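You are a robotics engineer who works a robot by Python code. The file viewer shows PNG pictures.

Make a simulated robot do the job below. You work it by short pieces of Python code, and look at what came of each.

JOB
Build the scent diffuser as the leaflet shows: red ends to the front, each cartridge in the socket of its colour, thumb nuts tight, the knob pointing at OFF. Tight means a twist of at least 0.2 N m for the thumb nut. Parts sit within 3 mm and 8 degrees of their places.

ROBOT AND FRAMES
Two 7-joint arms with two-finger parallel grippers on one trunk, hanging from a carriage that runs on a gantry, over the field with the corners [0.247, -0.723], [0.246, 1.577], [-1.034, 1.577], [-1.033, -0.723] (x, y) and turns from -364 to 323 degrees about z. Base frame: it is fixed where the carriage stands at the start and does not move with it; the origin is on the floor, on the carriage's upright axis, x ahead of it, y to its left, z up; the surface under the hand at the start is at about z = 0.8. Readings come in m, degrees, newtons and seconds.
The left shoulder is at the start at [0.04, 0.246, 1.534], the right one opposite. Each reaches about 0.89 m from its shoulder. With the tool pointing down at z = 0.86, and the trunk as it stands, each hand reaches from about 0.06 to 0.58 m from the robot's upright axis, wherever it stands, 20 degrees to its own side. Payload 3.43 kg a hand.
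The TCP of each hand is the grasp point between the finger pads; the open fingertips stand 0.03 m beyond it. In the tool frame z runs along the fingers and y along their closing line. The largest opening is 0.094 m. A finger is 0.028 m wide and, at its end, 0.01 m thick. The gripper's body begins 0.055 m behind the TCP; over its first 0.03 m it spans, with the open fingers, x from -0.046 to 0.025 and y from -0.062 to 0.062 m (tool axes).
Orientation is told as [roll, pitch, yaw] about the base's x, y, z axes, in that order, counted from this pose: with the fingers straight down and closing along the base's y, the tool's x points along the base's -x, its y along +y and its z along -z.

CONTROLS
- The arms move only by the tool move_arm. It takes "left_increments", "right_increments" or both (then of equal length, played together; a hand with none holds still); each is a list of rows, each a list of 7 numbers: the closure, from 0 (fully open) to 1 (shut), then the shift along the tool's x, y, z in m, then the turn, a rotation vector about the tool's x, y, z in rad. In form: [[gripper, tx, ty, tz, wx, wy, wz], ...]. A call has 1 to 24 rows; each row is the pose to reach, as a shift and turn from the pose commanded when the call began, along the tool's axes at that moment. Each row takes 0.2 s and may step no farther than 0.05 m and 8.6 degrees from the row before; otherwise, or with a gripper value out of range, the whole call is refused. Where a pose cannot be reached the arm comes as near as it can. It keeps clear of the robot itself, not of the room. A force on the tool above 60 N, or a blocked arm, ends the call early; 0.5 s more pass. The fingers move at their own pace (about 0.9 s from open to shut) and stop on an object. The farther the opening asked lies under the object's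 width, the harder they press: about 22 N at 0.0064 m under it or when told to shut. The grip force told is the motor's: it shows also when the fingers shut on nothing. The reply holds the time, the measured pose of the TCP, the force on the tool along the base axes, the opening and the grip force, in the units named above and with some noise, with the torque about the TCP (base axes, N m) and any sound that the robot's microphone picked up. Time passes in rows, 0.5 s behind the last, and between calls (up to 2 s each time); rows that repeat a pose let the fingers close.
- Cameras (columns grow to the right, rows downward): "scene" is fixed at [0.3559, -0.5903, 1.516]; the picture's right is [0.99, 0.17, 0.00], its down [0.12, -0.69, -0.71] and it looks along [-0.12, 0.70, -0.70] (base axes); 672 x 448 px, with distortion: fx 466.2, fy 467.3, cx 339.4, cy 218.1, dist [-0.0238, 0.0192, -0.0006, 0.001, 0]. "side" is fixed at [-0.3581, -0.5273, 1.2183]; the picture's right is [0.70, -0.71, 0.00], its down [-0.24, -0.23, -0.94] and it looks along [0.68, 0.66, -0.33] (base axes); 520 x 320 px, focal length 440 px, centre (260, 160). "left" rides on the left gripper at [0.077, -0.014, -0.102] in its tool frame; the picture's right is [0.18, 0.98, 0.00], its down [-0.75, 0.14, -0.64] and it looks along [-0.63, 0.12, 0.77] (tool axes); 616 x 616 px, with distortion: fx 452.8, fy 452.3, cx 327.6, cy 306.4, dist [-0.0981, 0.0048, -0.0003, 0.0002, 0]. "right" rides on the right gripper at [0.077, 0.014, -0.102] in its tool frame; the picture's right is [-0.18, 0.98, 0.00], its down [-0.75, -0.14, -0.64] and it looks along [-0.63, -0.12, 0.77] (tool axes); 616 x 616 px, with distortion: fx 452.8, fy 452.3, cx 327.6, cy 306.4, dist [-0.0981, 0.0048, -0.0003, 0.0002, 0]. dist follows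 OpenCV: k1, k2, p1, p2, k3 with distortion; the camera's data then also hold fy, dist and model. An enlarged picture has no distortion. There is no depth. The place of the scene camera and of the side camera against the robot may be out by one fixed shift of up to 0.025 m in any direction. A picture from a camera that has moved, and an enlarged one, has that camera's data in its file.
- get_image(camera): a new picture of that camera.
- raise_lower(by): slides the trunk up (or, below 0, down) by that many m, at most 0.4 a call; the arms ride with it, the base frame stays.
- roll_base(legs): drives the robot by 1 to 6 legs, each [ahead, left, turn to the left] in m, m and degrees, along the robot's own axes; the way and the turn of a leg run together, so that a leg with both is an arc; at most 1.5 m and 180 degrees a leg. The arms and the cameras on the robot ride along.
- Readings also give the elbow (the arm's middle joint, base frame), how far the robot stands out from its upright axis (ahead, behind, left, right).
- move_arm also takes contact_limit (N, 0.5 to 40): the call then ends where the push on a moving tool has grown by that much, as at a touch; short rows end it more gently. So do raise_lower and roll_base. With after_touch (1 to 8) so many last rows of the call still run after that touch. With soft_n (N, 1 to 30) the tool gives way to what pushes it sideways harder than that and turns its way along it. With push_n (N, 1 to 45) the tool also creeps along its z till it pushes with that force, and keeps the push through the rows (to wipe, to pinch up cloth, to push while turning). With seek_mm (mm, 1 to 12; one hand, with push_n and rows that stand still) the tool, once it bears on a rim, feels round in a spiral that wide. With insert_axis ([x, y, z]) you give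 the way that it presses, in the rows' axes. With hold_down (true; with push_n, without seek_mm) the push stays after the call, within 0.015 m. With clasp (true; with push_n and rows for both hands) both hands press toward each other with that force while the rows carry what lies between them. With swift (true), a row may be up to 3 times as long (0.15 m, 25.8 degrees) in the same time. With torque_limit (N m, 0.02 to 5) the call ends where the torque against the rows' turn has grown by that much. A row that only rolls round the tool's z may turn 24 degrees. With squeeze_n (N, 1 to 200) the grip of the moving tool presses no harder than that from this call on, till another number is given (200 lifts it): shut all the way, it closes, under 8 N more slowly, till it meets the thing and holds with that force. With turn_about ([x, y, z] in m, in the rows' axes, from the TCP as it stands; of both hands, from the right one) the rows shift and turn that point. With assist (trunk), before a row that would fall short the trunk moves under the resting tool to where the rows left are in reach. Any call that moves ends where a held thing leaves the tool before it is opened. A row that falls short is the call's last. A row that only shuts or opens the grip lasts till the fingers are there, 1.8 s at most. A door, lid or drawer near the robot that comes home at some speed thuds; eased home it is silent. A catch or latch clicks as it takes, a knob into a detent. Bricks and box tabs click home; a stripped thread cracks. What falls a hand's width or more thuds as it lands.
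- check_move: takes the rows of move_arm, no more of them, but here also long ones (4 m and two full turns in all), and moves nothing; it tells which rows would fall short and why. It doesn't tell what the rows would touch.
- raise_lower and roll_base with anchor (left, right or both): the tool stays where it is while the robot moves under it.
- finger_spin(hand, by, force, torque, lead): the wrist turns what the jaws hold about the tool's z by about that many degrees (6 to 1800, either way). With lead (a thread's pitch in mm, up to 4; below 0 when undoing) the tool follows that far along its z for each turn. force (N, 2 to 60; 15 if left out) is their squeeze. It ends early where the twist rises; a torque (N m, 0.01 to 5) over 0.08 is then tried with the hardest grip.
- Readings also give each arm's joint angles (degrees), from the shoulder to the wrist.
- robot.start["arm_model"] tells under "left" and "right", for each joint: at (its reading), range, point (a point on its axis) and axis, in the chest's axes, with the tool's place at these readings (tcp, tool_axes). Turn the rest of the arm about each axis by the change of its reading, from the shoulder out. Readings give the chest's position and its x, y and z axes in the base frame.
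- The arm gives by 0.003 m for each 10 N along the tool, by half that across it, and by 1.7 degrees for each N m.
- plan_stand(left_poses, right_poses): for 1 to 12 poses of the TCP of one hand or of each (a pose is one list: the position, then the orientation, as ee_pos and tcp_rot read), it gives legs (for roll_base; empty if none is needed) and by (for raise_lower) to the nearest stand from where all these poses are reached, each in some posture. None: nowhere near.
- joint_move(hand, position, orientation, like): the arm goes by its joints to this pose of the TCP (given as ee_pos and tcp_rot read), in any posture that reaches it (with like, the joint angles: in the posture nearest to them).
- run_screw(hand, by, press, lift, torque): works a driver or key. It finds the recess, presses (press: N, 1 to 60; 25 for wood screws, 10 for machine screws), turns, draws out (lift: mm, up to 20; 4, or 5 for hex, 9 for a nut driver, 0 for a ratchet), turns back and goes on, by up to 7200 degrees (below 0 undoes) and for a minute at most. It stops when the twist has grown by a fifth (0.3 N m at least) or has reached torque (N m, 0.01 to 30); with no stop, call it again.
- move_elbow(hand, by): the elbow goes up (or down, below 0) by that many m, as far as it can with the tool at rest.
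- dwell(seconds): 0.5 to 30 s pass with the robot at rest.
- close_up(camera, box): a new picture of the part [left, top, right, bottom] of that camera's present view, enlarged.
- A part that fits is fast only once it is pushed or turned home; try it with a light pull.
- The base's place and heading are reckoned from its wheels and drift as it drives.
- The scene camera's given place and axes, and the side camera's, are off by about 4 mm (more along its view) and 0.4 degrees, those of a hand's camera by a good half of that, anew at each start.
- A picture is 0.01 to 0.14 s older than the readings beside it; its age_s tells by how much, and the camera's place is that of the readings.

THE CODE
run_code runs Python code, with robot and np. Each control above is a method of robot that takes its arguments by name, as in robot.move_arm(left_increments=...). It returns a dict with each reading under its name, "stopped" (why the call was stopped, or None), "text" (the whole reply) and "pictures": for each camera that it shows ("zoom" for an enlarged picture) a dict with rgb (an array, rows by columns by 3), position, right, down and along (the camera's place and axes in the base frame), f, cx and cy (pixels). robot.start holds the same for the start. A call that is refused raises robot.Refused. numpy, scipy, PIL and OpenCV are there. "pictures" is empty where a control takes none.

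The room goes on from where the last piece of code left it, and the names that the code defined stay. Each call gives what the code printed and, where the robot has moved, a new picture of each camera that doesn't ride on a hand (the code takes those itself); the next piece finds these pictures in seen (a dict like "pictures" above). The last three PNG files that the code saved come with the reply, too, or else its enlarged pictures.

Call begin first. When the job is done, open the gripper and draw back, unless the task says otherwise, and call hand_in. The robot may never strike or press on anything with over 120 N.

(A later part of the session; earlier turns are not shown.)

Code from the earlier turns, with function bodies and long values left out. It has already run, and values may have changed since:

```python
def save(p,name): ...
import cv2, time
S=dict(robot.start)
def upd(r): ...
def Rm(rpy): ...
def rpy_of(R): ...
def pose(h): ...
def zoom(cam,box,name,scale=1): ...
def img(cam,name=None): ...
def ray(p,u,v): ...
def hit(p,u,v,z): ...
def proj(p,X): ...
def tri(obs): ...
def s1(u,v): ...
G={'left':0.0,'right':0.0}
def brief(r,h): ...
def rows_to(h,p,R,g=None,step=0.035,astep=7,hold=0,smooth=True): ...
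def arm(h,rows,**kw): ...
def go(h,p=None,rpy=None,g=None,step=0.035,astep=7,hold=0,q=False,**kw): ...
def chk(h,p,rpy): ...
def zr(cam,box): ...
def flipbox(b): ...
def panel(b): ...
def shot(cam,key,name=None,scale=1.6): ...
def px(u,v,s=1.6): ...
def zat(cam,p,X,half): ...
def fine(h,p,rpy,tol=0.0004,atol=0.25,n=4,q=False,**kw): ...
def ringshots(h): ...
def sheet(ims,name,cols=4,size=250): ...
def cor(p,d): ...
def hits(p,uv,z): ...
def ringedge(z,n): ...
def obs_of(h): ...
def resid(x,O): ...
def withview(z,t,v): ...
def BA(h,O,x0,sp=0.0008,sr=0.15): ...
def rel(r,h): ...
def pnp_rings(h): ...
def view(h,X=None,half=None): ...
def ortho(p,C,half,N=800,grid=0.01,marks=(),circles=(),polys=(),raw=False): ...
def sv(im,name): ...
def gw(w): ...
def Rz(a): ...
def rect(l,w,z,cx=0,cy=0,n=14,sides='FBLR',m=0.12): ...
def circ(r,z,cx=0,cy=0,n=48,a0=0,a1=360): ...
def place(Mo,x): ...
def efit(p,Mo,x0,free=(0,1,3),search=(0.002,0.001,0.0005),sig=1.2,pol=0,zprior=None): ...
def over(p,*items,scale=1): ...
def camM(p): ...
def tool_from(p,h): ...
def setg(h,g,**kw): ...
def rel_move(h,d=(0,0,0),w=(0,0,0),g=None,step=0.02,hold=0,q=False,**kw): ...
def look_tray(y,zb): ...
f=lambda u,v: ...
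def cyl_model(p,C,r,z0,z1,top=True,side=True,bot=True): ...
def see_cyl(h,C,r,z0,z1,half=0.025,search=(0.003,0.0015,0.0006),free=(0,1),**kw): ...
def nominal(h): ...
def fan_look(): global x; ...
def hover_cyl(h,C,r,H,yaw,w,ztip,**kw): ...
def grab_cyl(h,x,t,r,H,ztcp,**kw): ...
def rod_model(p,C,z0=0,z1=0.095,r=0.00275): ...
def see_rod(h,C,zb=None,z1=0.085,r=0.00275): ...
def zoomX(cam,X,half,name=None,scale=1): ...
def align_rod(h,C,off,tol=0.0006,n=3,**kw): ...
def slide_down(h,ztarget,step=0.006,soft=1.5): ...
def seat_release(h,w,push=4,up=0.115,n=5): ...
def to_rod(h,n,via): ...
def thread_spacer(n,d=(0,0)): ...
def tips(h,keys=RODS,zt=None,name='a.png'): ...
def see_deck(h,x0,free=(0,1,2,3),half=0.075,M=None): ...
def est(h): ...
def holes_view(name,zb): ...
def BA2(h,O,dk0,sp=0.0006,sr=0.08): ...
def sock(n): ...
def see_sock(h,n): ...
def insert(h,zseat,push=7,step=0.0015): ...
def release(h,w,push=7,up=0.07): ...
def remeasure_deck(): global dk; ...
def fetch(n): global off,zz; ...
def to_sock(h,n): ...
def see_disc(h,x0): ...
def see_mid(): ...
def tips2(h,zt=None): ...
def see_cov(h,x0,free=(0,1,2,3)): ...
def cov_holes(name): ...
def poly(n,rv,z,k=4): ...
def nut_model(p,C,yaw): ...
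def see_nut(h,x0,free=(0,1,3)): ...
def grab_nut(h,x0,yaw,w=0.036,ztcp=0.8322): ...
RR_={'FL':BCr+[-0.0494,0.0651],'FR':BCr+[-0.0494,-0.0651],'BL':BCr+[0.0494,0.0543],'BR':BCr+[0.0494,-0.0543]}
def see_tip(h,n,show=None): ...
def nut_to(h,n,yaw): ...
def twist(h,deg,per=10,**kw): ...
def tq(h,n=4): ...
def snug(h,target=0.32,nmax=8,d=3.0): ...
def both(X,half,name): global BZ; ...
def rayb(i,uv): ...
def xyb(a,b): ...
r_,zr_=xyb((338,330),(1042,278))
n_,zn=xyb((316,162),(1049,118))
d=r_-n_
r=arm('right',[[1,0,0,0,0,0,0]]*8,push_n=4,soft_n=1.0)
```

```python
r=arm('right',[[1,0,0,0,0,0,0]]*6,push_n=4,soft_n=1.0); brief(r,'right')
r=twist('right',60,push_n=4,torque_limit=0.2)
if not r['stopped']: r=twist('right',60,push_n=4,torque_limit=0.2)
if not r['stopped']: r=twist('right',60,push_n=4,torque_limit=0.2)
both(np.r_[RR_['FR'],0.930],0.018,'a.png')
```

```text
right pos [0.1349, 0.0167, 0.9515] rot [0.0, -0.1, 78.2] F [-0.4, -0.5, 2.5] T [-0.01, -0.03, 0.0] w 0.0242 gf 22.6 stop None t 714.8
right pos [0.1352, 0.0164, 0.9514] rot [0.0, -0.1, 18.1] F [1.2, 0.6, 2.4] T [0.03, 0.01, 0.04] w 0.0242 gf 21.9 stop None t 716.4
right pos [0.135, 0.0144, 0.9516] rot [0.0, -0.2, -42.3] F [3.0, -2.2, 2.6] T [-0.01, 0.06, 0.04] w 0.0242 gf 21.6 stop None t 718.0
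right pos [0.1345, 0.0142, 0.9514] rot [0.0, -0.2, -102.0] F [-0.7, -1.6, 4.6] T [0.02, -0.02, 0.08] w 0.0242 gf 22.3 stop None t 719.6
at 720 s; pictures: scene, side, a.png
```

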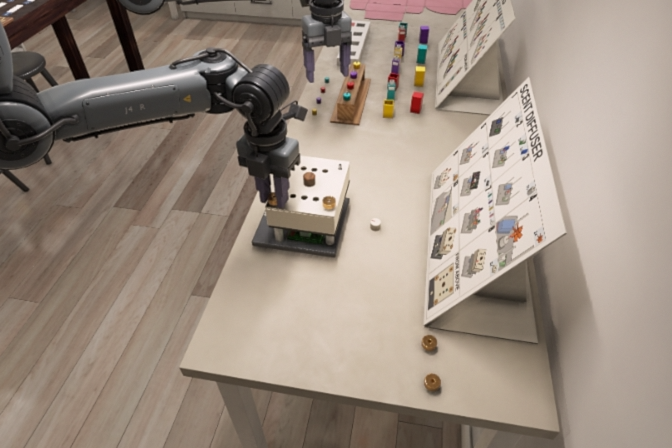

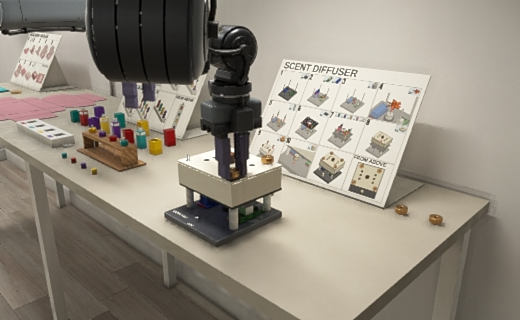

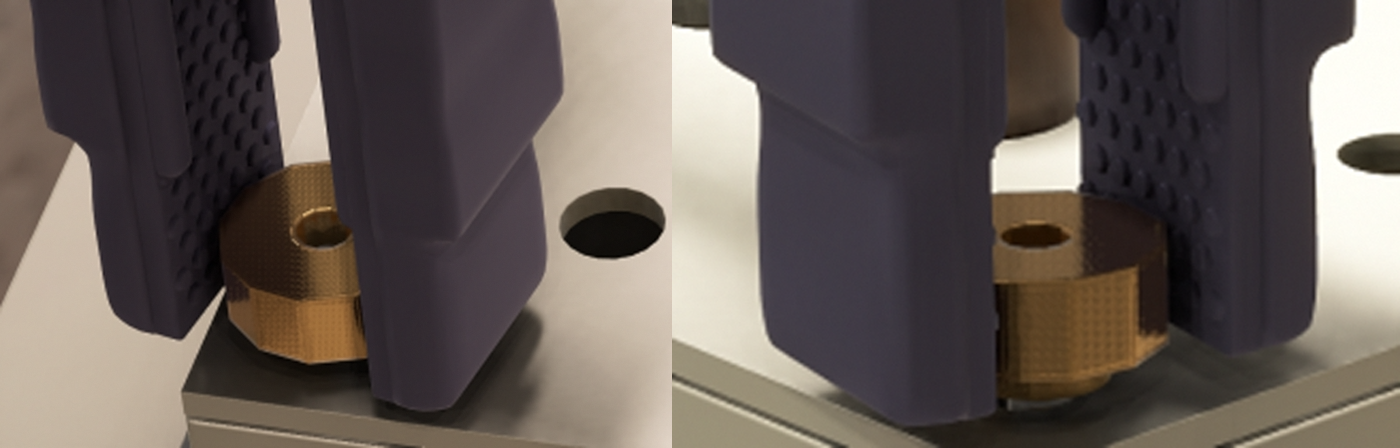

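```python
r=upd(robot.finger_spin(hand='right',by=1150,force=20,torque=0.3,lead=1.0)); brief(r,'right')
G['right']=gw(r['right_gripper_width'])
p=view('right',np.r_[RR_['FR'],0.927],0.022)
t,R=tool_from(p,'right'); print(t,rpy_of(R))
sv(ortho(p,np.r_[RR_['FR'],0.9265],0.022,600),'b.png')
both(np.r_[RR_['FR'],0.930],0.018,'a.png')
```

```text
right pos [0.1342, 0.0151, 0.9478] rot [-0.3, -0.3, 135.7] F [0.8, 0.7, -0.2] T [-0.05, 0.06, 0.01] w 0.0241 gf 21.6 stop the arm has no room for the strokes t 747.5
    fingers rolled 99.0
    strokes 9
[0.13419265 0.01521486 0.947378  ] [-6.91510423e-02 -1.93796704e-01  1.35714505e+02]
at 748 s; pictures: scene, side, b.png, a.png
```

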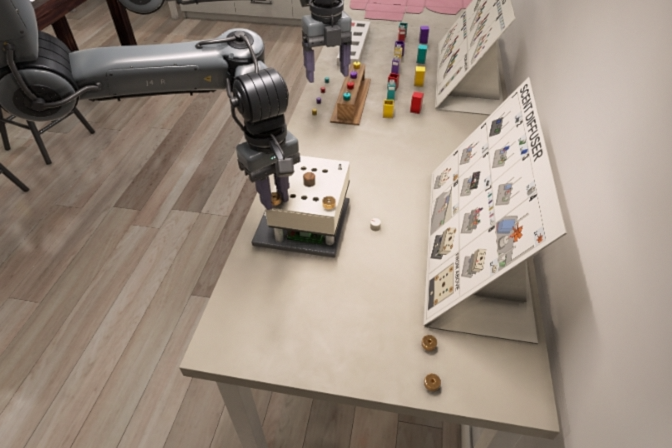

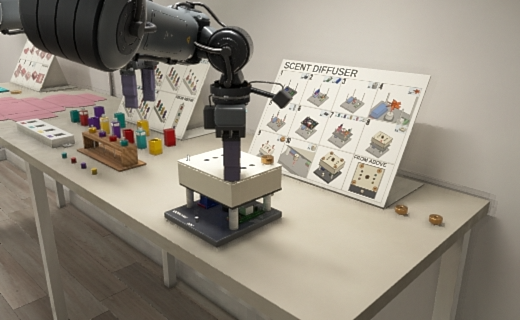

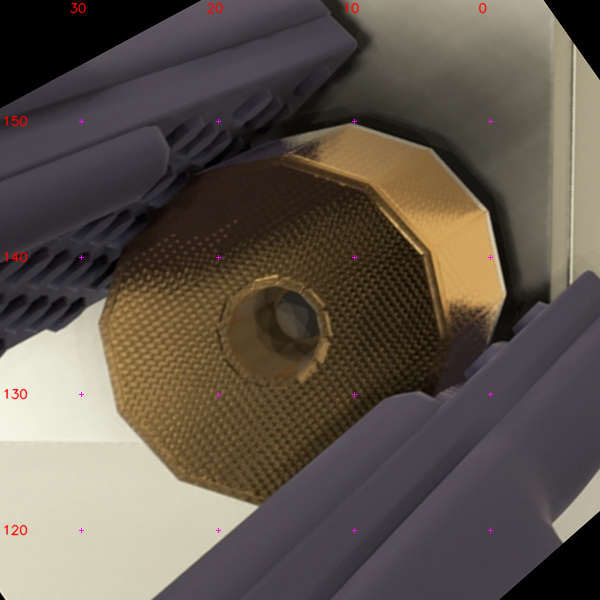

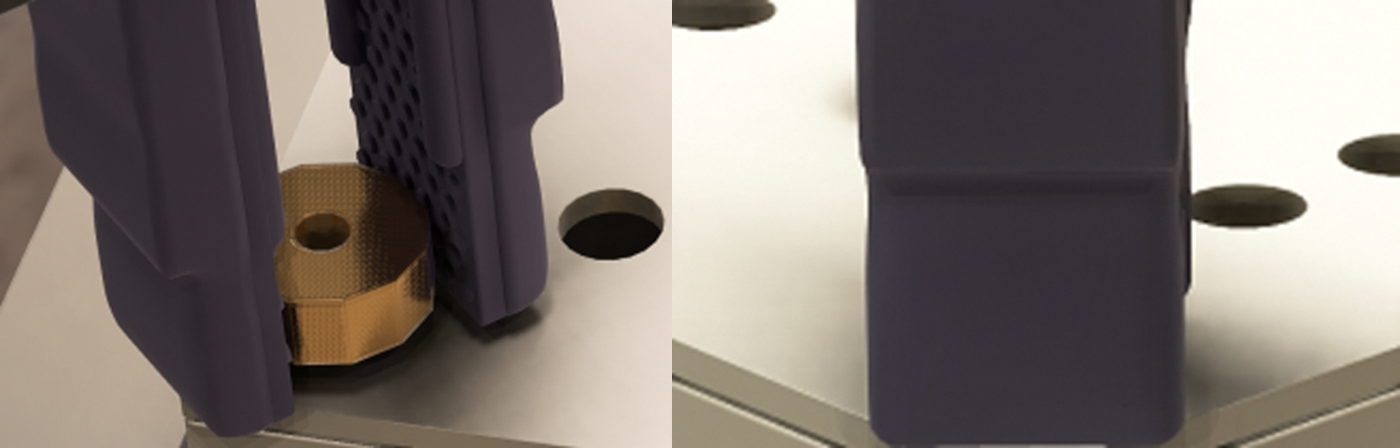

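```python
G['right']=1.0
print(r['text'])
print(robot.start['arm_model']['right'])
```

```text
time_s: 747.5
left_ee_pos: [0.1677, 0.3609, 1.0216]
left_tcp_rot: [-0.2, 0.1, -59.8]
left_force: [0.5, 0.0, -0.4]
left_wrist_torque: [0.02, -0.01, 0.0]
left_gripper_width: 0.0703
left_gripper_force: 0.2
left_joint angles: [-19.5, -11.0, 17.8, 118.4, -31.8, -97.7, -48.8]
left_elbow: [-0.1755, 0.2769, 1.2007]
right_ee_pos: [0.1342, 0.0151, 0.9478]
right_tcp_rot: [-0.3, -0.3, 135.7]
right_force: [0.8, 0.7, -0.2]
right_wrist_torque: [-0.05, 0.06, 0.01]
right_gripper_width: 0.0241
right_gripper_force: 21.6
right_joint angles: [-14.0, -9.4, -34.6, 94.9, 83.5, -74.6, 173.6]
right_elbow: [-0.1416, -0.0878, 1.1954]
trunk travel left (down, up): [-0.758, 0.023]
robot x, y, heading: [-0.1309, 0.084, 0.2]
stands out: [0.353, 0.113, 0.361, 0.312]
chest position: [-0.13, 0.0845, 1.5256]
chest axes: [[1.0, 0.0015, 0.0], [-0.0015, 1.0, 0.0], [0.0, 0.0, 1.0]]
fingers rolled: 99.0
strokes: 9
stopped: the arm has no room for the strokes
{'at': [9.58, -7.58, -41.58, 90.16, 3.55, -102.35, 38.66], 'range': [[-66.0, 170.0], [-23.0, 147.0], [-147.0, 147.0], [2.0, 144.0], [-84.0, 84.0], [-115.0, 115.0], [-172.0, 172.0]], 'point': [[0.04, -0.1732, 0.0], [0.04, -0.2462, 0.0], [0.0568, -0.2328, -0.0993], [0.1185, -0.1809, -0.3245], [0.3282, 0.0094, -0.2947], [0.3878, 0.0571, -0.278], [0.3878, 0.0571, -0.333]], 'axis': [[0.0, -1.0, 0.0], [-0.9861, 0.0, -0.1664], [0.165, 0.1318, -0.9774], [0.6709, -0.7415, 0.0132], [0.167, 0.1337, -0.9769], [0.6248, -0.7808, 0.0], [0.0, 0.0001, -1.0]], 'slides': [False, False, False, False, False, False, False], 'tcp': [0.3878, 0.0571, -0.468], 'tool_axes': [[-1.0, 0.0, 0.0], [0.0, 1.0, 0.0001], [0.0, 0.0001, -1.0]]}
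at 748 s; pictures: none, as the robot has not moved
```

```python
setg('right',gw(0.042))
rel_move('right',[0,0,0.004],q=True)
C=np.array([0.1348,0.0152,0.9515])
for y in (-160,-100,-40,15.7):
    r=go('right',C,[0,0,y],q=True); print(r['right_ee_pos'],r['right_tcp_rot'],r['right_joint angles'],r['right_force'])
fine('right',C+[0,0,-0.0005],[0,0,45.7],tol=0.001,n=2)
print(S['right_joint angles'])
both(np.r_[RR_['FR'],0.930],0.018,'a.png')
```

```text
[0.1363, 0.0159, 0.9515] [0.3, -0.3, -159.9] [-9.3, 5.9, -48.1, 98.7, 64.9, -86.5, 143.5] [-0.1, -0.2, 0.3]
[0.1331, 0.0138, 0.95] [0.0, 0.1, -100.3] [-12.7, 9.4, -43.9, 103.0, 37.3, -86.5, 107.8] [0.2, 0.0, 0.4]
[0.1351, 0.015, 0.9527] [0.1, -0.2, -39.9] [-13.7, 11.0, -39.3, 104.6, 10.0, -86.9, 70.6] [0.5, 1.0, -0.1]
[0.1341, 0.016, 0.952] [0.4, -0.2, 16.0] [-13.9, 10.4, -33.6, 104.3, -15.8, -86.6, 34.9] [0.4, 0.3, -0.3]
right pos [0.1366, 0.0157, 0.95] rot [0.0, 0.2, 45.6] F [0.2, 0.3, 0.0] T [0.03, -0.02, 0.01] w 0.0422 gf 0.0 stop None t 759.4
[-12.8, 10.0, -31.3, 102.9, -29.4, -86.7, 16.6]
at 759 s; pictures: scene, side, a.png
```

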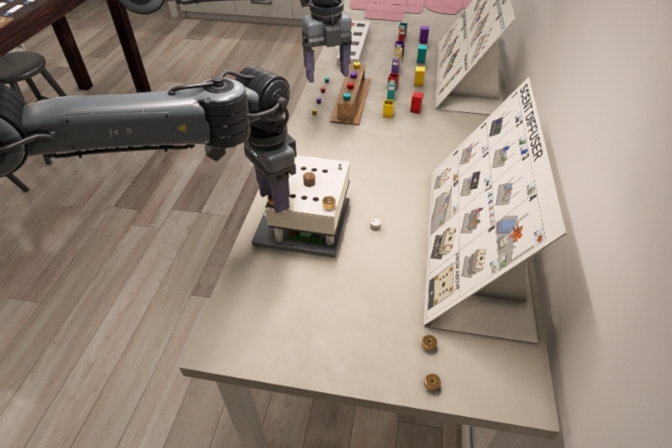

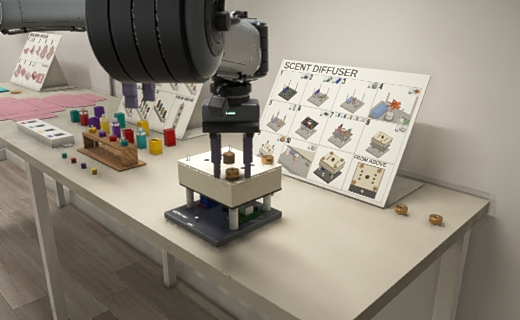

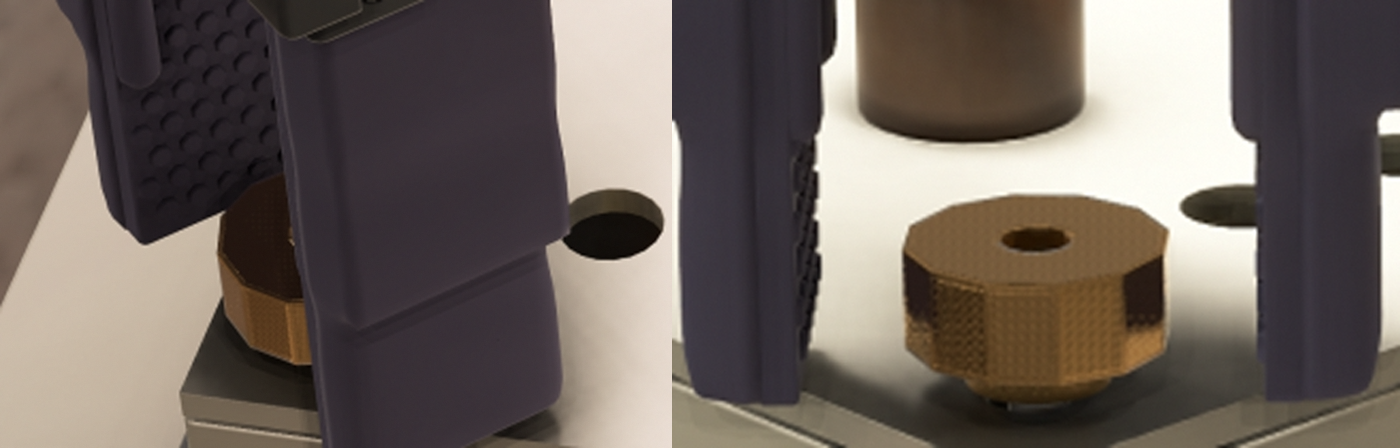

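```python
rel_move('right',[-0.0008,-0.0007,0.001],q=True)
r=upd(robot.finger_spin(hand='right',by=1050,force=20,torque=0.3,lead=1.0)); brief(r,'right'); print(r['right_joint angles'])
G['right']=gw(r['right_gripper_width']) if r['right_gripper_force']<3 else 1.0
p=view('right',np.r_[RR_['FR'],0.927],0.022)
t,R=tool_from(p,'right'); print(t,rpy_of(R))
sv(ortho(p,np.r_[RR_['FR'],0.9265],0.022,600),'b.png')
both(np.r_[RR_['FR'],0.930],0.018,'a.png')
```

```text
right pos [0.1368, 0.0137, 0.949] rot [0.0, -0.2, 140.2] F [-0.6, -0.3, 0.7] T [-0.04, 0.02, -0.02] w 0.0247 gf 22.0 stop the arm has no room for the strokes t 788.3
    fingers rolled 244.0
    strokes 7
[-11.7, -5.4, -38.9, 94.6, 84.5, -78.6, 173.3]
[0.13727193 0.01353959 0.9492696 ] [  0.16628223  -0.30387021 140.22600894]
at 788 s; pictures: scene, side, b.png, a.png
```

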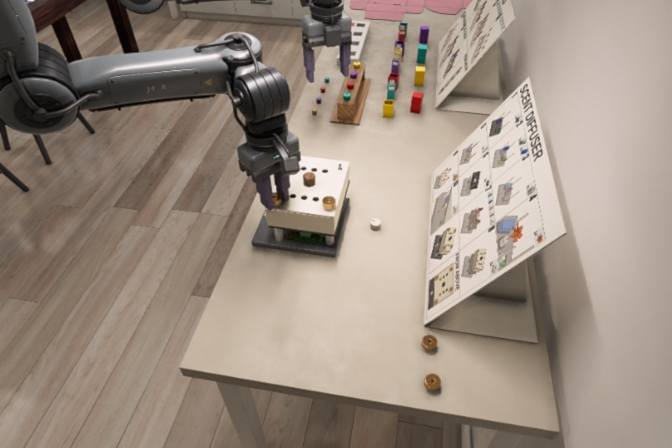

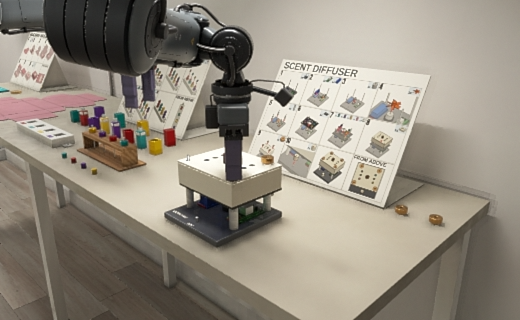

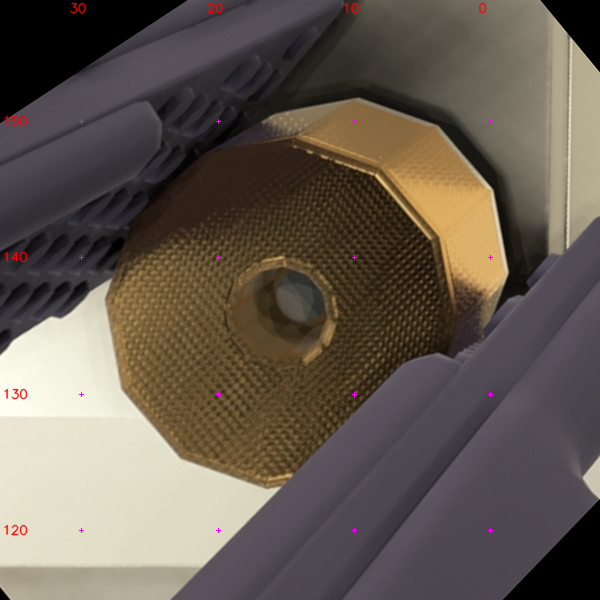

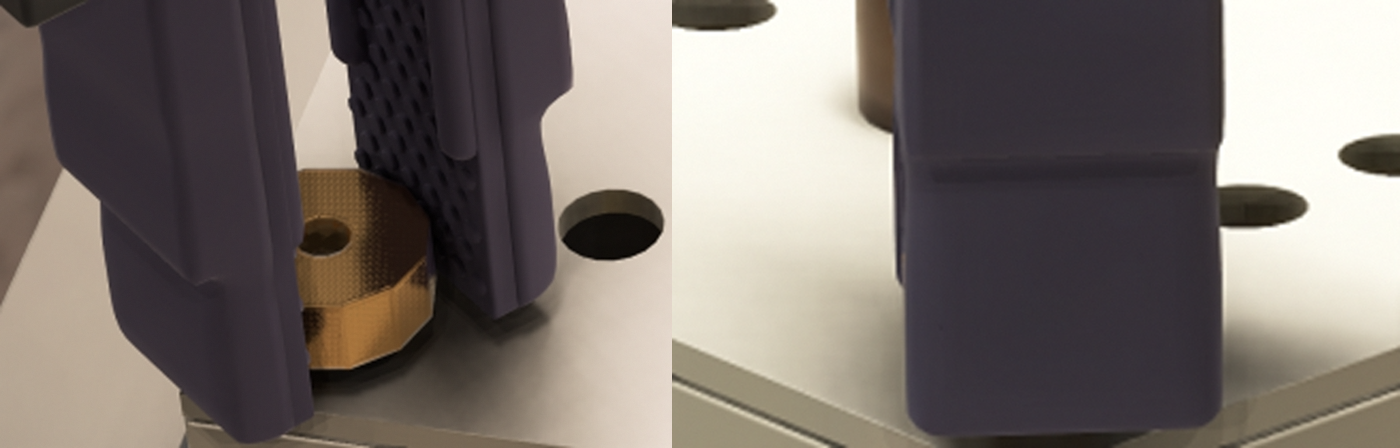

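```python
def vyaw(h,C):
    """vertex yaw and centre of a nut on its rod, from the hand camera"""
    best=None
    for y0 in (0,10,20):
        x0=np.array([C[0],C[1],0.9155,y0],float)
        if best is None: p=view(h,x0[:3]+[0,0,0.006],0.022)
        Mo=nut_model(p,x0,y0)
        x,i=efit(p,Mo,x0,free=(0,1),search=(0.003,0.0015)); x,i=efit(p,Mo,x,free=(0,1,3),search=(0.0008,0.0005,0.0004))
        sc=i['inl']-i['med']
        if best is None or sc>best[0]: best=(sc,x,i,Mo)
    return best[1],best[2],over(p,(best[3],best[1]))
def unwind(h,C,yto,yfrom):
    ys=np.linspace(yfrom,yto,int(np.ceil(abs(yto-yfrom)/70))+1)[1:]
    for y in ys: r=go(h,C,[0,0,y],q=True)
    r=go(h,C,[0,0,yto],q=True)
    return r
def stroke(h,deg=180,lim=0.15):
    r=arm(h,[[1,0,0,0,0,0,0]]*3,soft_n=1.0); print('grip',r[h+'_ee_pos'],r[h+'_tcp_rot'][2],r[h+'_gripper_width'],r[h+'_force'])
    for k in range(int(deg//60)):
        r=arm(h,[[1,0,0,0,0,0,np.radians(60)*j/8] for j in range(1,9)],push_n=3,torque_limit=lim)
        print('  ',r[h+'_ee_pos'],r[h+'_tcp_rot'][2],r[h+'_gripper_width'],r[h+'_force'],r[h+'_wrist_torque'][2],r['stopped'],r.get('heard'))
        if r['stopped'] or r[h+'_wrist_torque'][2]>lim: return r,True
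    return r,False
C=np.array([0.1356,0.0150,0.951])
setg('right',gw(0.042)); rel_move('right',[0,0,0.002],q=True)
unwind('right',C,101.1,140.2-360)
r,tight=stroke('right')
both(np.r_[RR_['FR'],0.930],0.018,'a.png')
```

```text
grip [0.1351, 0.0127, 0.9514] 101.3 0.0242 [-1.7, 0.0, 1.1]
   [0.1346, 0.0129, 0.9512] 41.2 0.0242 [-3.2, -0.8, 4.0] 0.02 None None
   [0.1343, 0.015, 0.9514] -19.1 0.0242 [-3.5, 1.5, 0.6] 0.02 None None
   [0.1348, 0.0154, 0.9512] -79.0 0.024 [-1.0, 3.4, 2.7] 0.03 None None
at 809 s; pictures: scene, side, a.png
```

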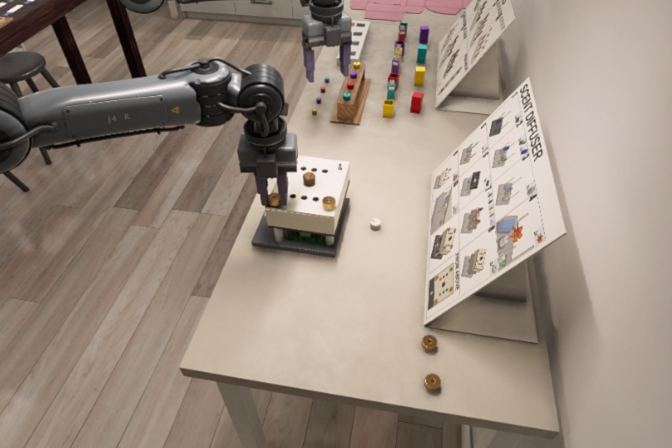

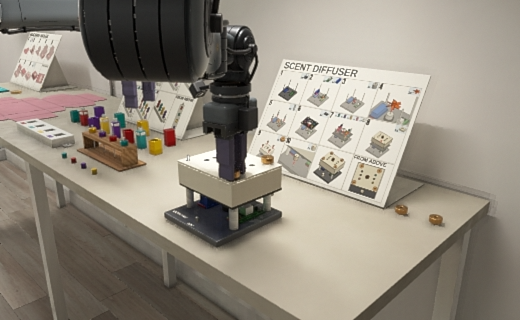

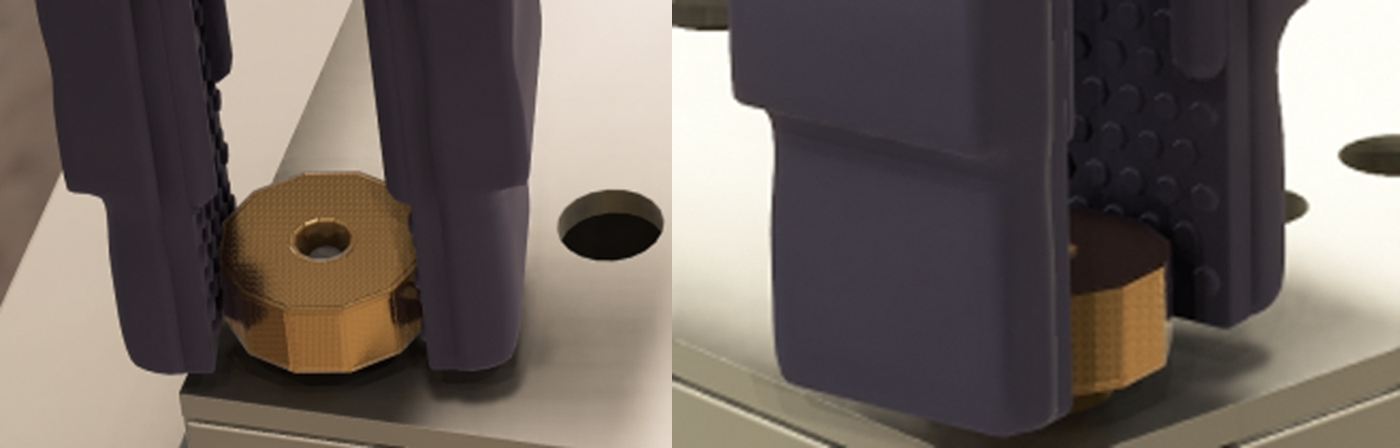

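```python
def strokes(h,C,n,y0=100):
    for i in range(n):
        y=S[h+'_tcp_rot'][2]; yto=y+30*round((y0-y)/30)
        setg(h,gw(0.040))
        unwind(h,C,yto,y)
        r,tight=stroke(h)
        if tight: break
    return r,tight
C=np.array([0.1356,0.0155,0.9505])
r,tight=strokes('right',C,3)
both(np.r_[RR_['FR'],0.930],0.018,'a.png')
```

```text
grip [0.134, 0.0162, 0.9518] 101.0 0.0241 [-1.9, 0.8, -0.2]
   [0.1358, 0.015, 0.9494] 41.1 0.0241 [2.5, 0.6, 2.1] 0.02 None None
   [0.1351, 0.0145, 0.9491] -18.8 0.0241 [1.5, -2.8, 1.5] 0.03 None None
   [0.1354, 0.0137, 0.9494] -78.9 0.024 [0.7, -4.5, 0.7] -0.02 None None
grip [0.1362, 0.0151, 0.9475] 101.0 0.024 [-1.8, -0.1, 0.1]
   [0.1359, 0.0153, 0.9474] 40.9 0.024 [-3.3, -0.6, 3.1] 0.0 None None
   [0.136, 0.0153, 0.9472] -19.1 0.024 [-4.1, -1.2, 3.0] 0.01 None None
   [0.1361, 0.0155, 0.947] -79.1 0.024 [-2.2, -0.6, 2.5] 0.06 None None
grip [0.1342, 0.0171, 0.9508] 100.8 0.0238 [-1.2, 1.1, 0.1]
   [0.1358, 0.0164, 0.9508] 41.1 0.0238 [1.9, 0.7, 2.9] 0.14 None None
   [0.1357, 0.0146, 0.9498] -18.6 0.0243 [1.6, -0.7, 2.8] 0.22 None None
at 856 s; pictures: scene, side, a.png
```

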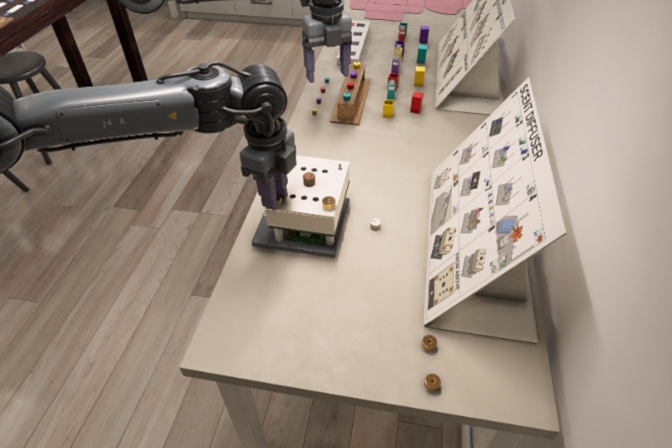

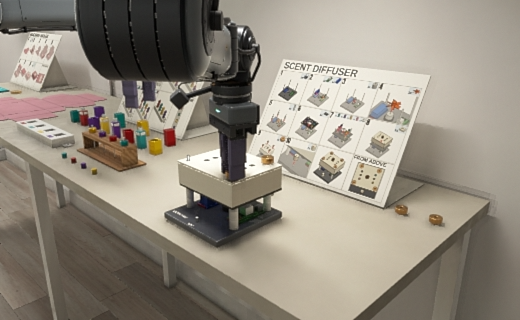

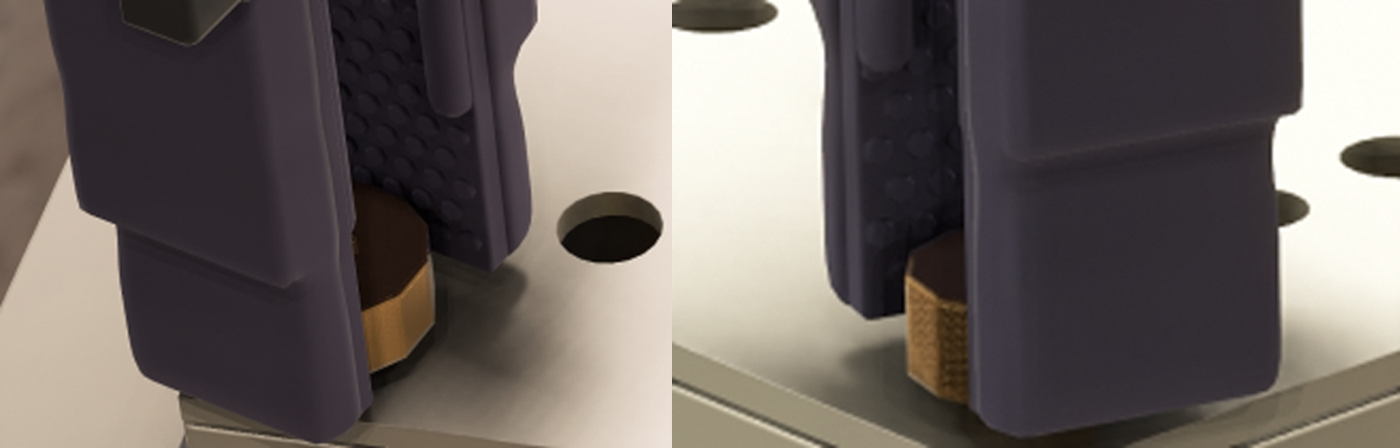

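```python
def snug(h,target=0.275,nmax=12,d=3.0):
    Ts=[]; w0=S[h+'_gripper_width']
    for k in range(nmax):
        r=arm(h,[[1,0,0,0,0,0,np.radians(d)*j/3] for j in (1,2,3)])
        Ts.append(r[h+'_wrist_torque'][2]); print(r[h+'_tcp_rot'][2],Ts[-1],r[h+'_force'],r[h+'_gripper_width'],r.get('heard'))
        if len(Ts)>=3 and np.mean(Ts[-3:])>=target or Ts[-1]>target+0.08 or r['stopped']: break
        if r[h+'_gripper_width']>0.02455 and k>0: print('slip'); break
    return Ts
snug('right')
```

```text
-21.9 0.2 [-0.2, -0.9, 3.3] 0.0243 None
-24.3 0.27 [1.6, -1.5, 3.2] 0.0243 None
-28.1 0.19 [1.4, -2.7, 3.6] 0.0244 None
-30.8 0.18 [0.6, -1.0, 0.6] 0.0244 None
-33.6 0.17 [-1.0, -2.6, 3.3] 0.0247 None
slip
at 861 s; pictures: scene, side
```

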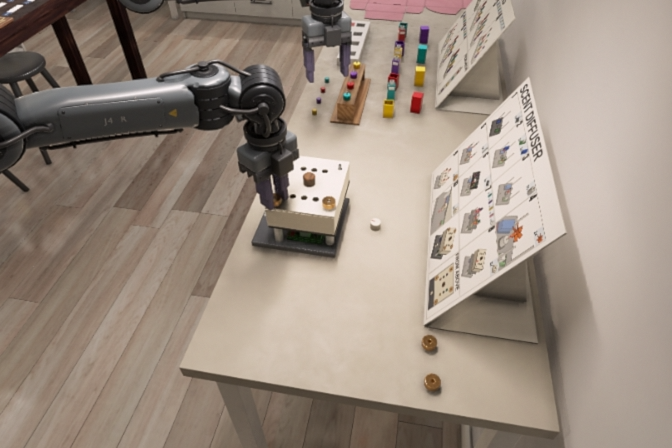

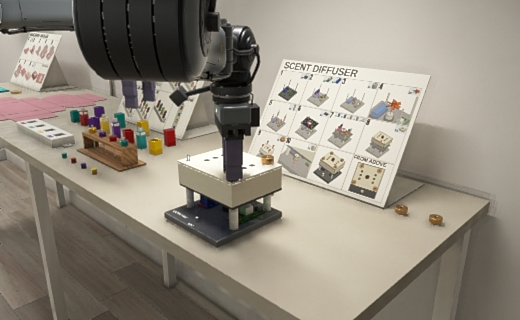

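```python
def regrip(h,C,z=0.9495,pre=2.0,show=False):
    setg(h,gw(0.038))
    x,i,im=vyaw(h,C); t,R=est(h); y=rpy_of(R)[2]
    dy=(x[3]+15+pre-y+15)%30-15
    tc,_=tool_from(view(h),h)
    print('nut',np.round(x,4),'vy%30',round(x[3]%30,1),i,'nut-tool',np.round((x[:2]-tc[:2])*1e3,1),'dy',round(dy,1))
    d=x[:2]-tc[:2]
    rel_move(h,[d[0]*.8,d[1]*.8,z-t[2]],w=[0,0,dy],q=True)
    r=arm(h,[[1,0,0,0,0,0,0]]*3,soft_n=1.0); print('grip',r[h+'_ee_pos'],r[h+'_tcp_rot'][2],r[h+'_gripper_width'],r[h+'_force'])
    return im
im=regrip('right',C[:2])
snug('right',nmax=6,d=2.5)
sv(im,'a.png')
```

```text
nut [1.36700e-01 1.48000e-02 9.15500e-01 2.11644e+01] vy%30 21.2 {'med': 0.066, 'inl': 1.0} nut-tool [-0.5 -1. ] dy 12.4
grip [0.1352, 0.0152, 0.9505] -21.6 0.0243 [0.7, -0.7, 0.4]
-23.7 0.16 [1.0, 0.4, -0.3] 0.0243 None
-26.2 0.1 [-0.5, -1.3, 0.8] 0.0243 None
-28.9 0.26 [0.0, -3.9, 0.3] 0.0243 None
-31.5 0.22 [0.6, -2.4, 0.7] 0.0243 None
-33.5 0.27 [0.6, -0.6, -0.3] 0.0243 None
-36.1 0.32 [-0.9, 1.2, -0.1] 0.0243 None
at 869 s; pictures: scene, side, a.png
```

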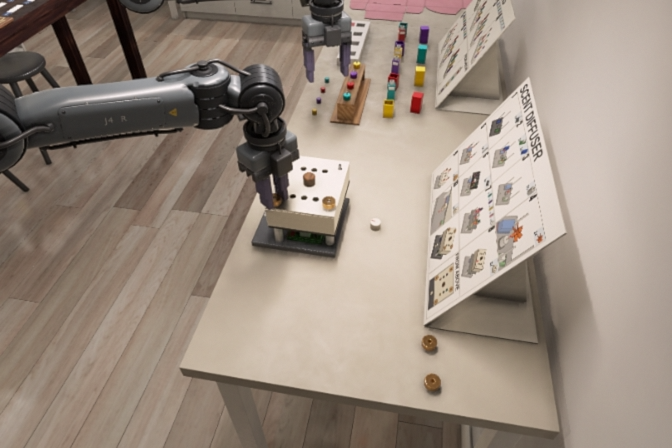

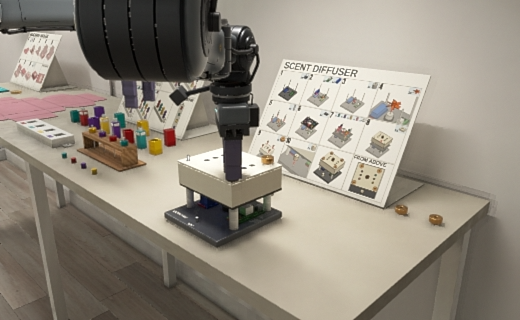

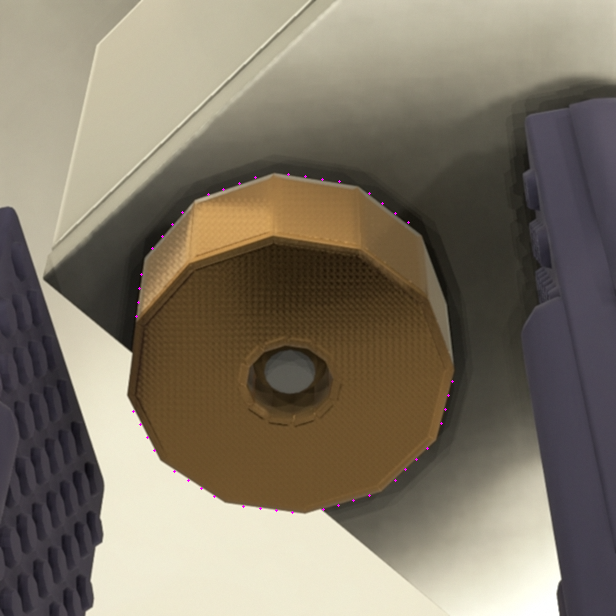

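```python
im=regrip('right',C[:2])
snug('right',target=0.3,nmax=6,d=2.5)
setg('right',gw(0.040))
x,i,im=vyaw('right',C); print(np.round(x,4),x[3]%30,i)
both(np.r_[RR_['FR'],0.930],0.018,'a.png')
```

```text
nut [ 0.1346  0.0154  0.9155 14.3253] vy%30 14.3 {'med': 0.075, 'inl': 1.0} nut-tool [-0.8  0.2] dy 8.0
grip [0.1344, 0.0143, 0.9508] -28.4 0.0239 [-0.1, 0.2, 0.4]
-30.9 0.12 [-0.2, -0.5, 0.7] 0.0239 None
-32.9 0.14 [3.4, 1.5, -0.3] 0.0238 None
-36.0 0.08 [1.6, 1.9, -3.7] 0.0238 None
-38.1 0.3 [-1.2, 1.4, -0.5] 0.0239 None
-40.8 0.27 [0.4, 1.7, -0.3] 0.0238 None
-42.7 0.28 [0.7, 3.4, 0.3] 0.0238 None
[0.1341 0.0142 0.9155 5.4161] 5.416084777871585 {'med': 0.059, 'inl': 1.0}
at 879 s; pictures: scene, side, a.png
```

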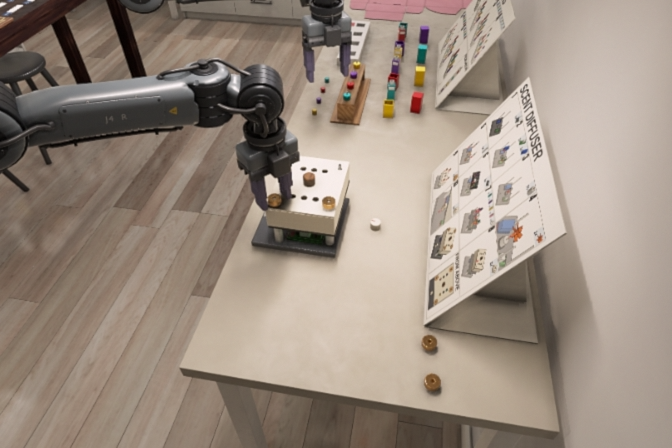

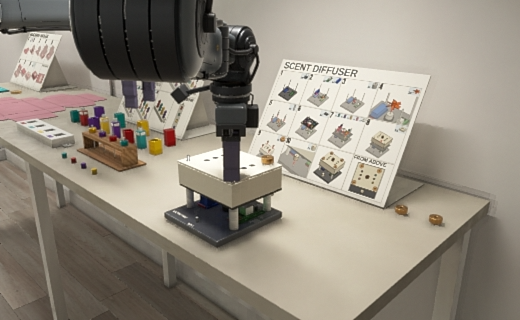

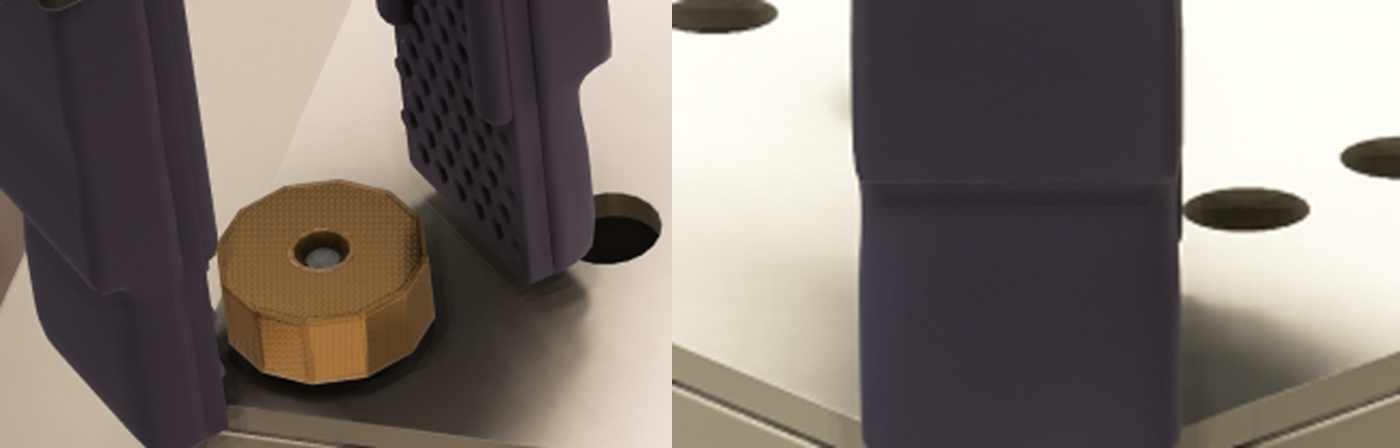

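```python
rel_move('right',[0,0,0.035],step=0.012,q=True)
go('right',[0.20,-0.12,1.0],[0,0,20],q=True)
r=upd(robot.roll_base(legs=[[0.12,-0.04,0]])); brief(r,'right'); print(r['robot x, y, heading'])
print(chk('right',[0.4416,-0.1623,0.833],[0,0,90])['text'])
print(chk('right',[0.4487,-0.2327,0.833],[0,0,30])['text'])
go('right',[0.41,-0.2,0.96],[0,0,60])
p=view('right')
sv(np.hstack([p['rgb'],ortho(p,[0.445,-0.18,0.81],0.08,616,grid=0.02)]),'a.png')
```

```text
right pos [0.319, -0.1567, 0.9988] rot [-0.1, -0.1, 19.8] F [-0.5, 0.0, -0.8] T [0.04, 0.01, 0.03] w 0.04 gf 0.0 stop None t 883.9
[-0.0094, 0.0475, 0.4]
every row is in reach
every row is in reach
right pos [0.411, -0.2016, 0.9592] rot [0.1, -0.2, 60.0] F [0.2, -0.9, 0.1] T [0.02, 0.02, 0.03] w 0.04 gf 0.1 stop None t 885.5
at 885 s; pictures: scene, side, a.png
```

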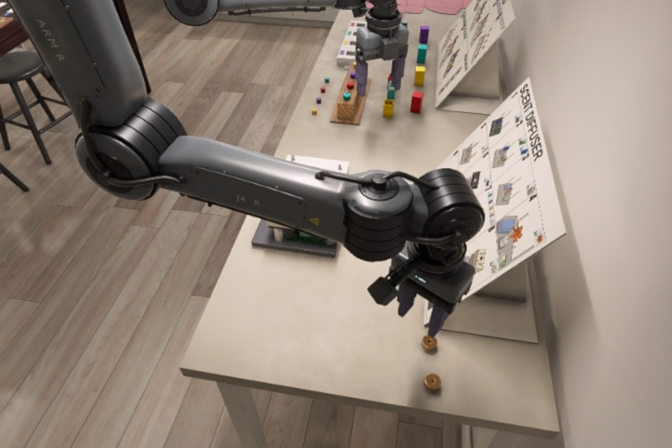

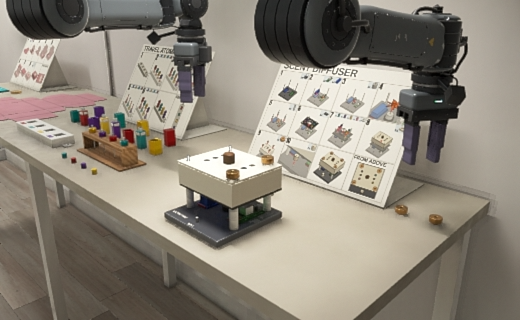

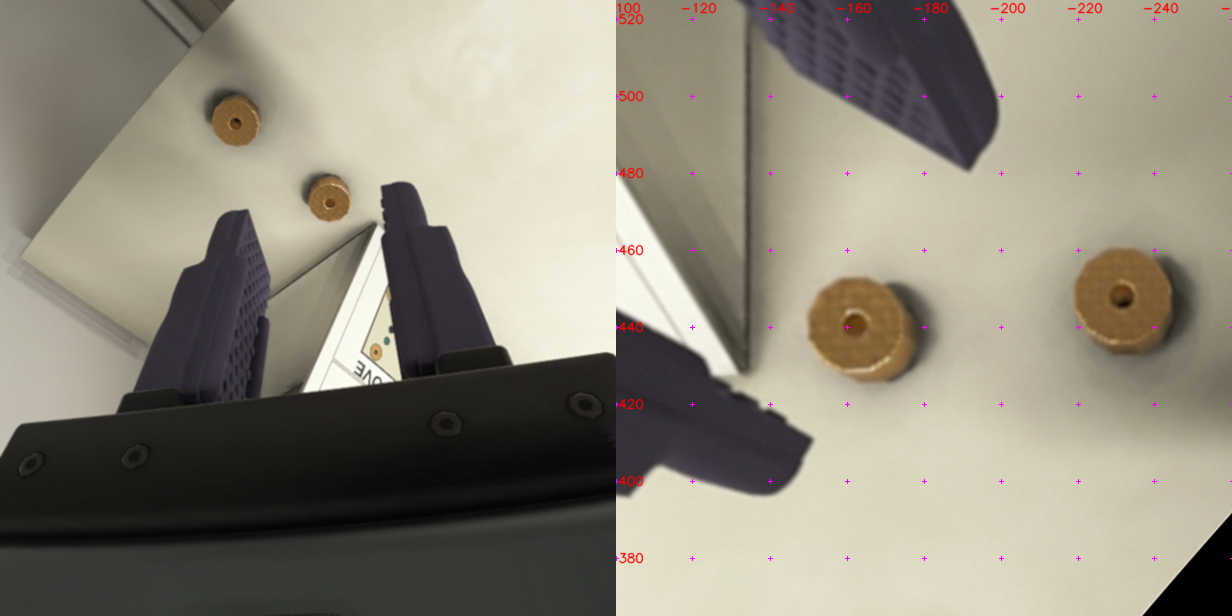

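```python
def table_nut(h,C):
    best=None; p=view(h,np.r_[C,0.806],0.022)
    for y0 in (0,10,20):
        x0=np.array([C[0],C[1],0.7997,y0],float); Mo=nut_model(p,x0,y0)
        x,i=efit(p,Mo,x0,free=(0,1),search=(0.003,0.0015)); x,i=efit(p,Mo,x,free=(0,1,3),search=(0.0008,0.0005,0.0004))
        sc=i['inl']-i['med']
        if best is None or sc>best[0]: best=(sc,x,i)
    print(np.round(best[1],4),best[2]); return best[1]
go('right',[0.4478,-0.2318,0.90],[0,0,45],g=gw(0.036),q=True)
x4=table_nut('right',[0.4478,-0.2318])
y=x4[3]+15; y=y+30*round((45-y)/30); print(y)
off,zz,im=grab_nut('right',x4,y)
sv(im,'a.png')
```

```text
[ 0.4479 -0.2312  0.7997 16.5608] {'med': 0.017, 'inl': 0.97}
31.560837979602336
nut [ 0.449  -0.2306  0.7997 16.4764] {'med': 0.093, 'inl': 0.84} tool [ 0.4485 -0.2314  0.8576] nut-tool [  0.5   0.8 -57.9] [ 0.1  0.  31.5]
turn -0.0
nut [ 0.4488 -0.2319  0.7997 16.4181] {'med': 0.039, 'inl': 1.0} tool [ 0.4497 -0.2307  0.8331] nut-tool [ -0.9  -1.3 -33.4] [-0.4  0.2 31.6]
nut [ 0.4497 -0.2301  0.7997 16.453 ] {'med': 0.087, 'inl': 0.6} tool [ 0.4482 -0.2295  0.8342] nut-tool [  1.5  -0.6 -34.5] [-0.3  0.2 31.4]
right pos [0.4499, -0.2331, 0.8331] rot [-0.4, 0.3, 31.4] F [0.7, -0.8, -0.8] T [0.03, 0.0, 0.01] w 0.024 gf 21.9 stop None t 892.5
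nut [ 0.4492 -0.2323  0.7997 16.1319] {'med': 0.016, 'inl': 0.84} tool [ 0.4494 -0.2313  0.8323] nut-tool [ -0.2  -1.  -32.6] [-0.3  0.2 31.5]
off [ 0.61 -0.59 32.6 ] zz 33.0
at 893 s; pictures: scene, side, a.png
```

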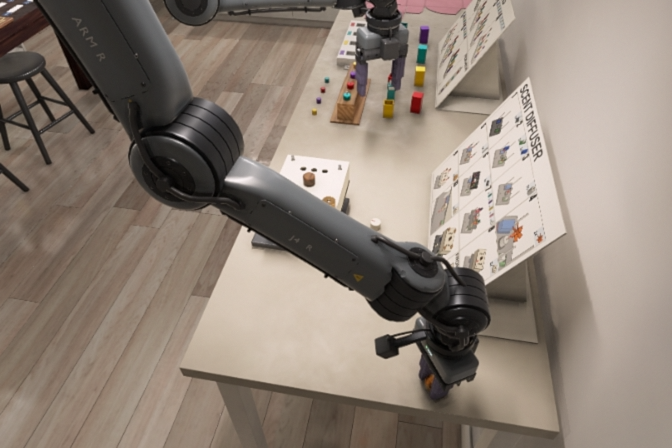

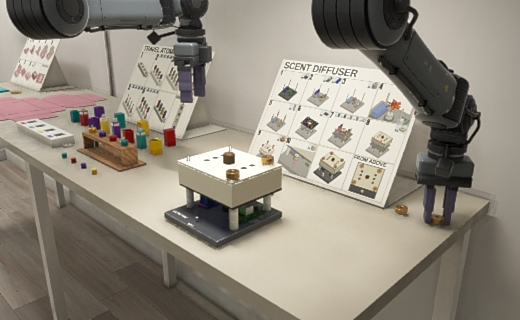

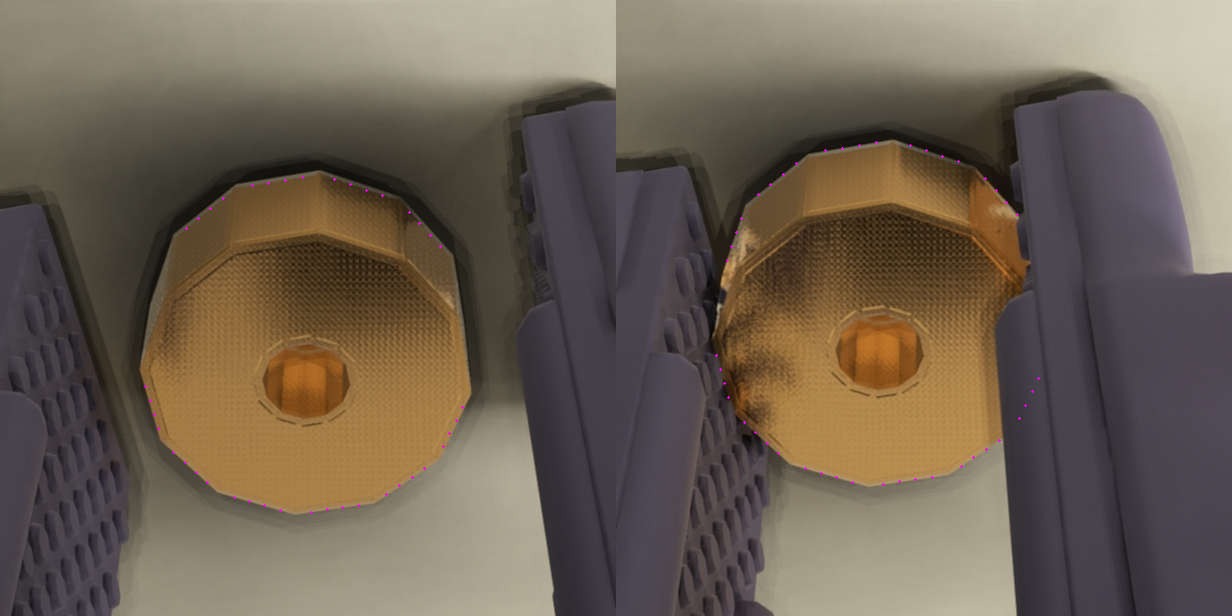

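```python
rel_move('right',[-0.002,0,0.025],step=0.01,q=True)
go('right',[0.40,-0.225,0.93],None,q=True)
go('right',[0.35,-0.10,1.0],[0,0,50],q=True)
r=upd(robot.roll_base(legs=[[-0.12,0.135,0]])); brief(r,'right'); print(r['robot x, y, heading'],r['left_ee_pos'])
go('right',[*RR_['BL'],1.0],[0,0,78],q=True)
fine('right',np.r_[RR_['BL']+[-0.0005,0.001],0.967],[0,0,78],tol=0.0008,n=3,step=0.012)
both(np.r_[RR_['BL'],0.930],0.018,'a.png')
```

```text
right pos [0.2364, 0.0349, 1.0011] rot [0.4, -0.3, 49.8] F [0.0, -0.4, -0.2] T [-0.02, 0.02, -0.01] w 0.0238 gf 22.4 stop None t 897.8
[-0.1233, 0.1817, 0.0] [0.1723, 0.4583, 1.0201]
right pos [0.2356, 0.1342, 0.9668] rot [0.1, 0.2, 77.9] F [0.1, -0.3, -0.3] T [-0.01, -0.01, 0.02] w 0.0238 gf 22.0 stop None t 902.2
at 902 s; pictures: scene, side, a.png
```

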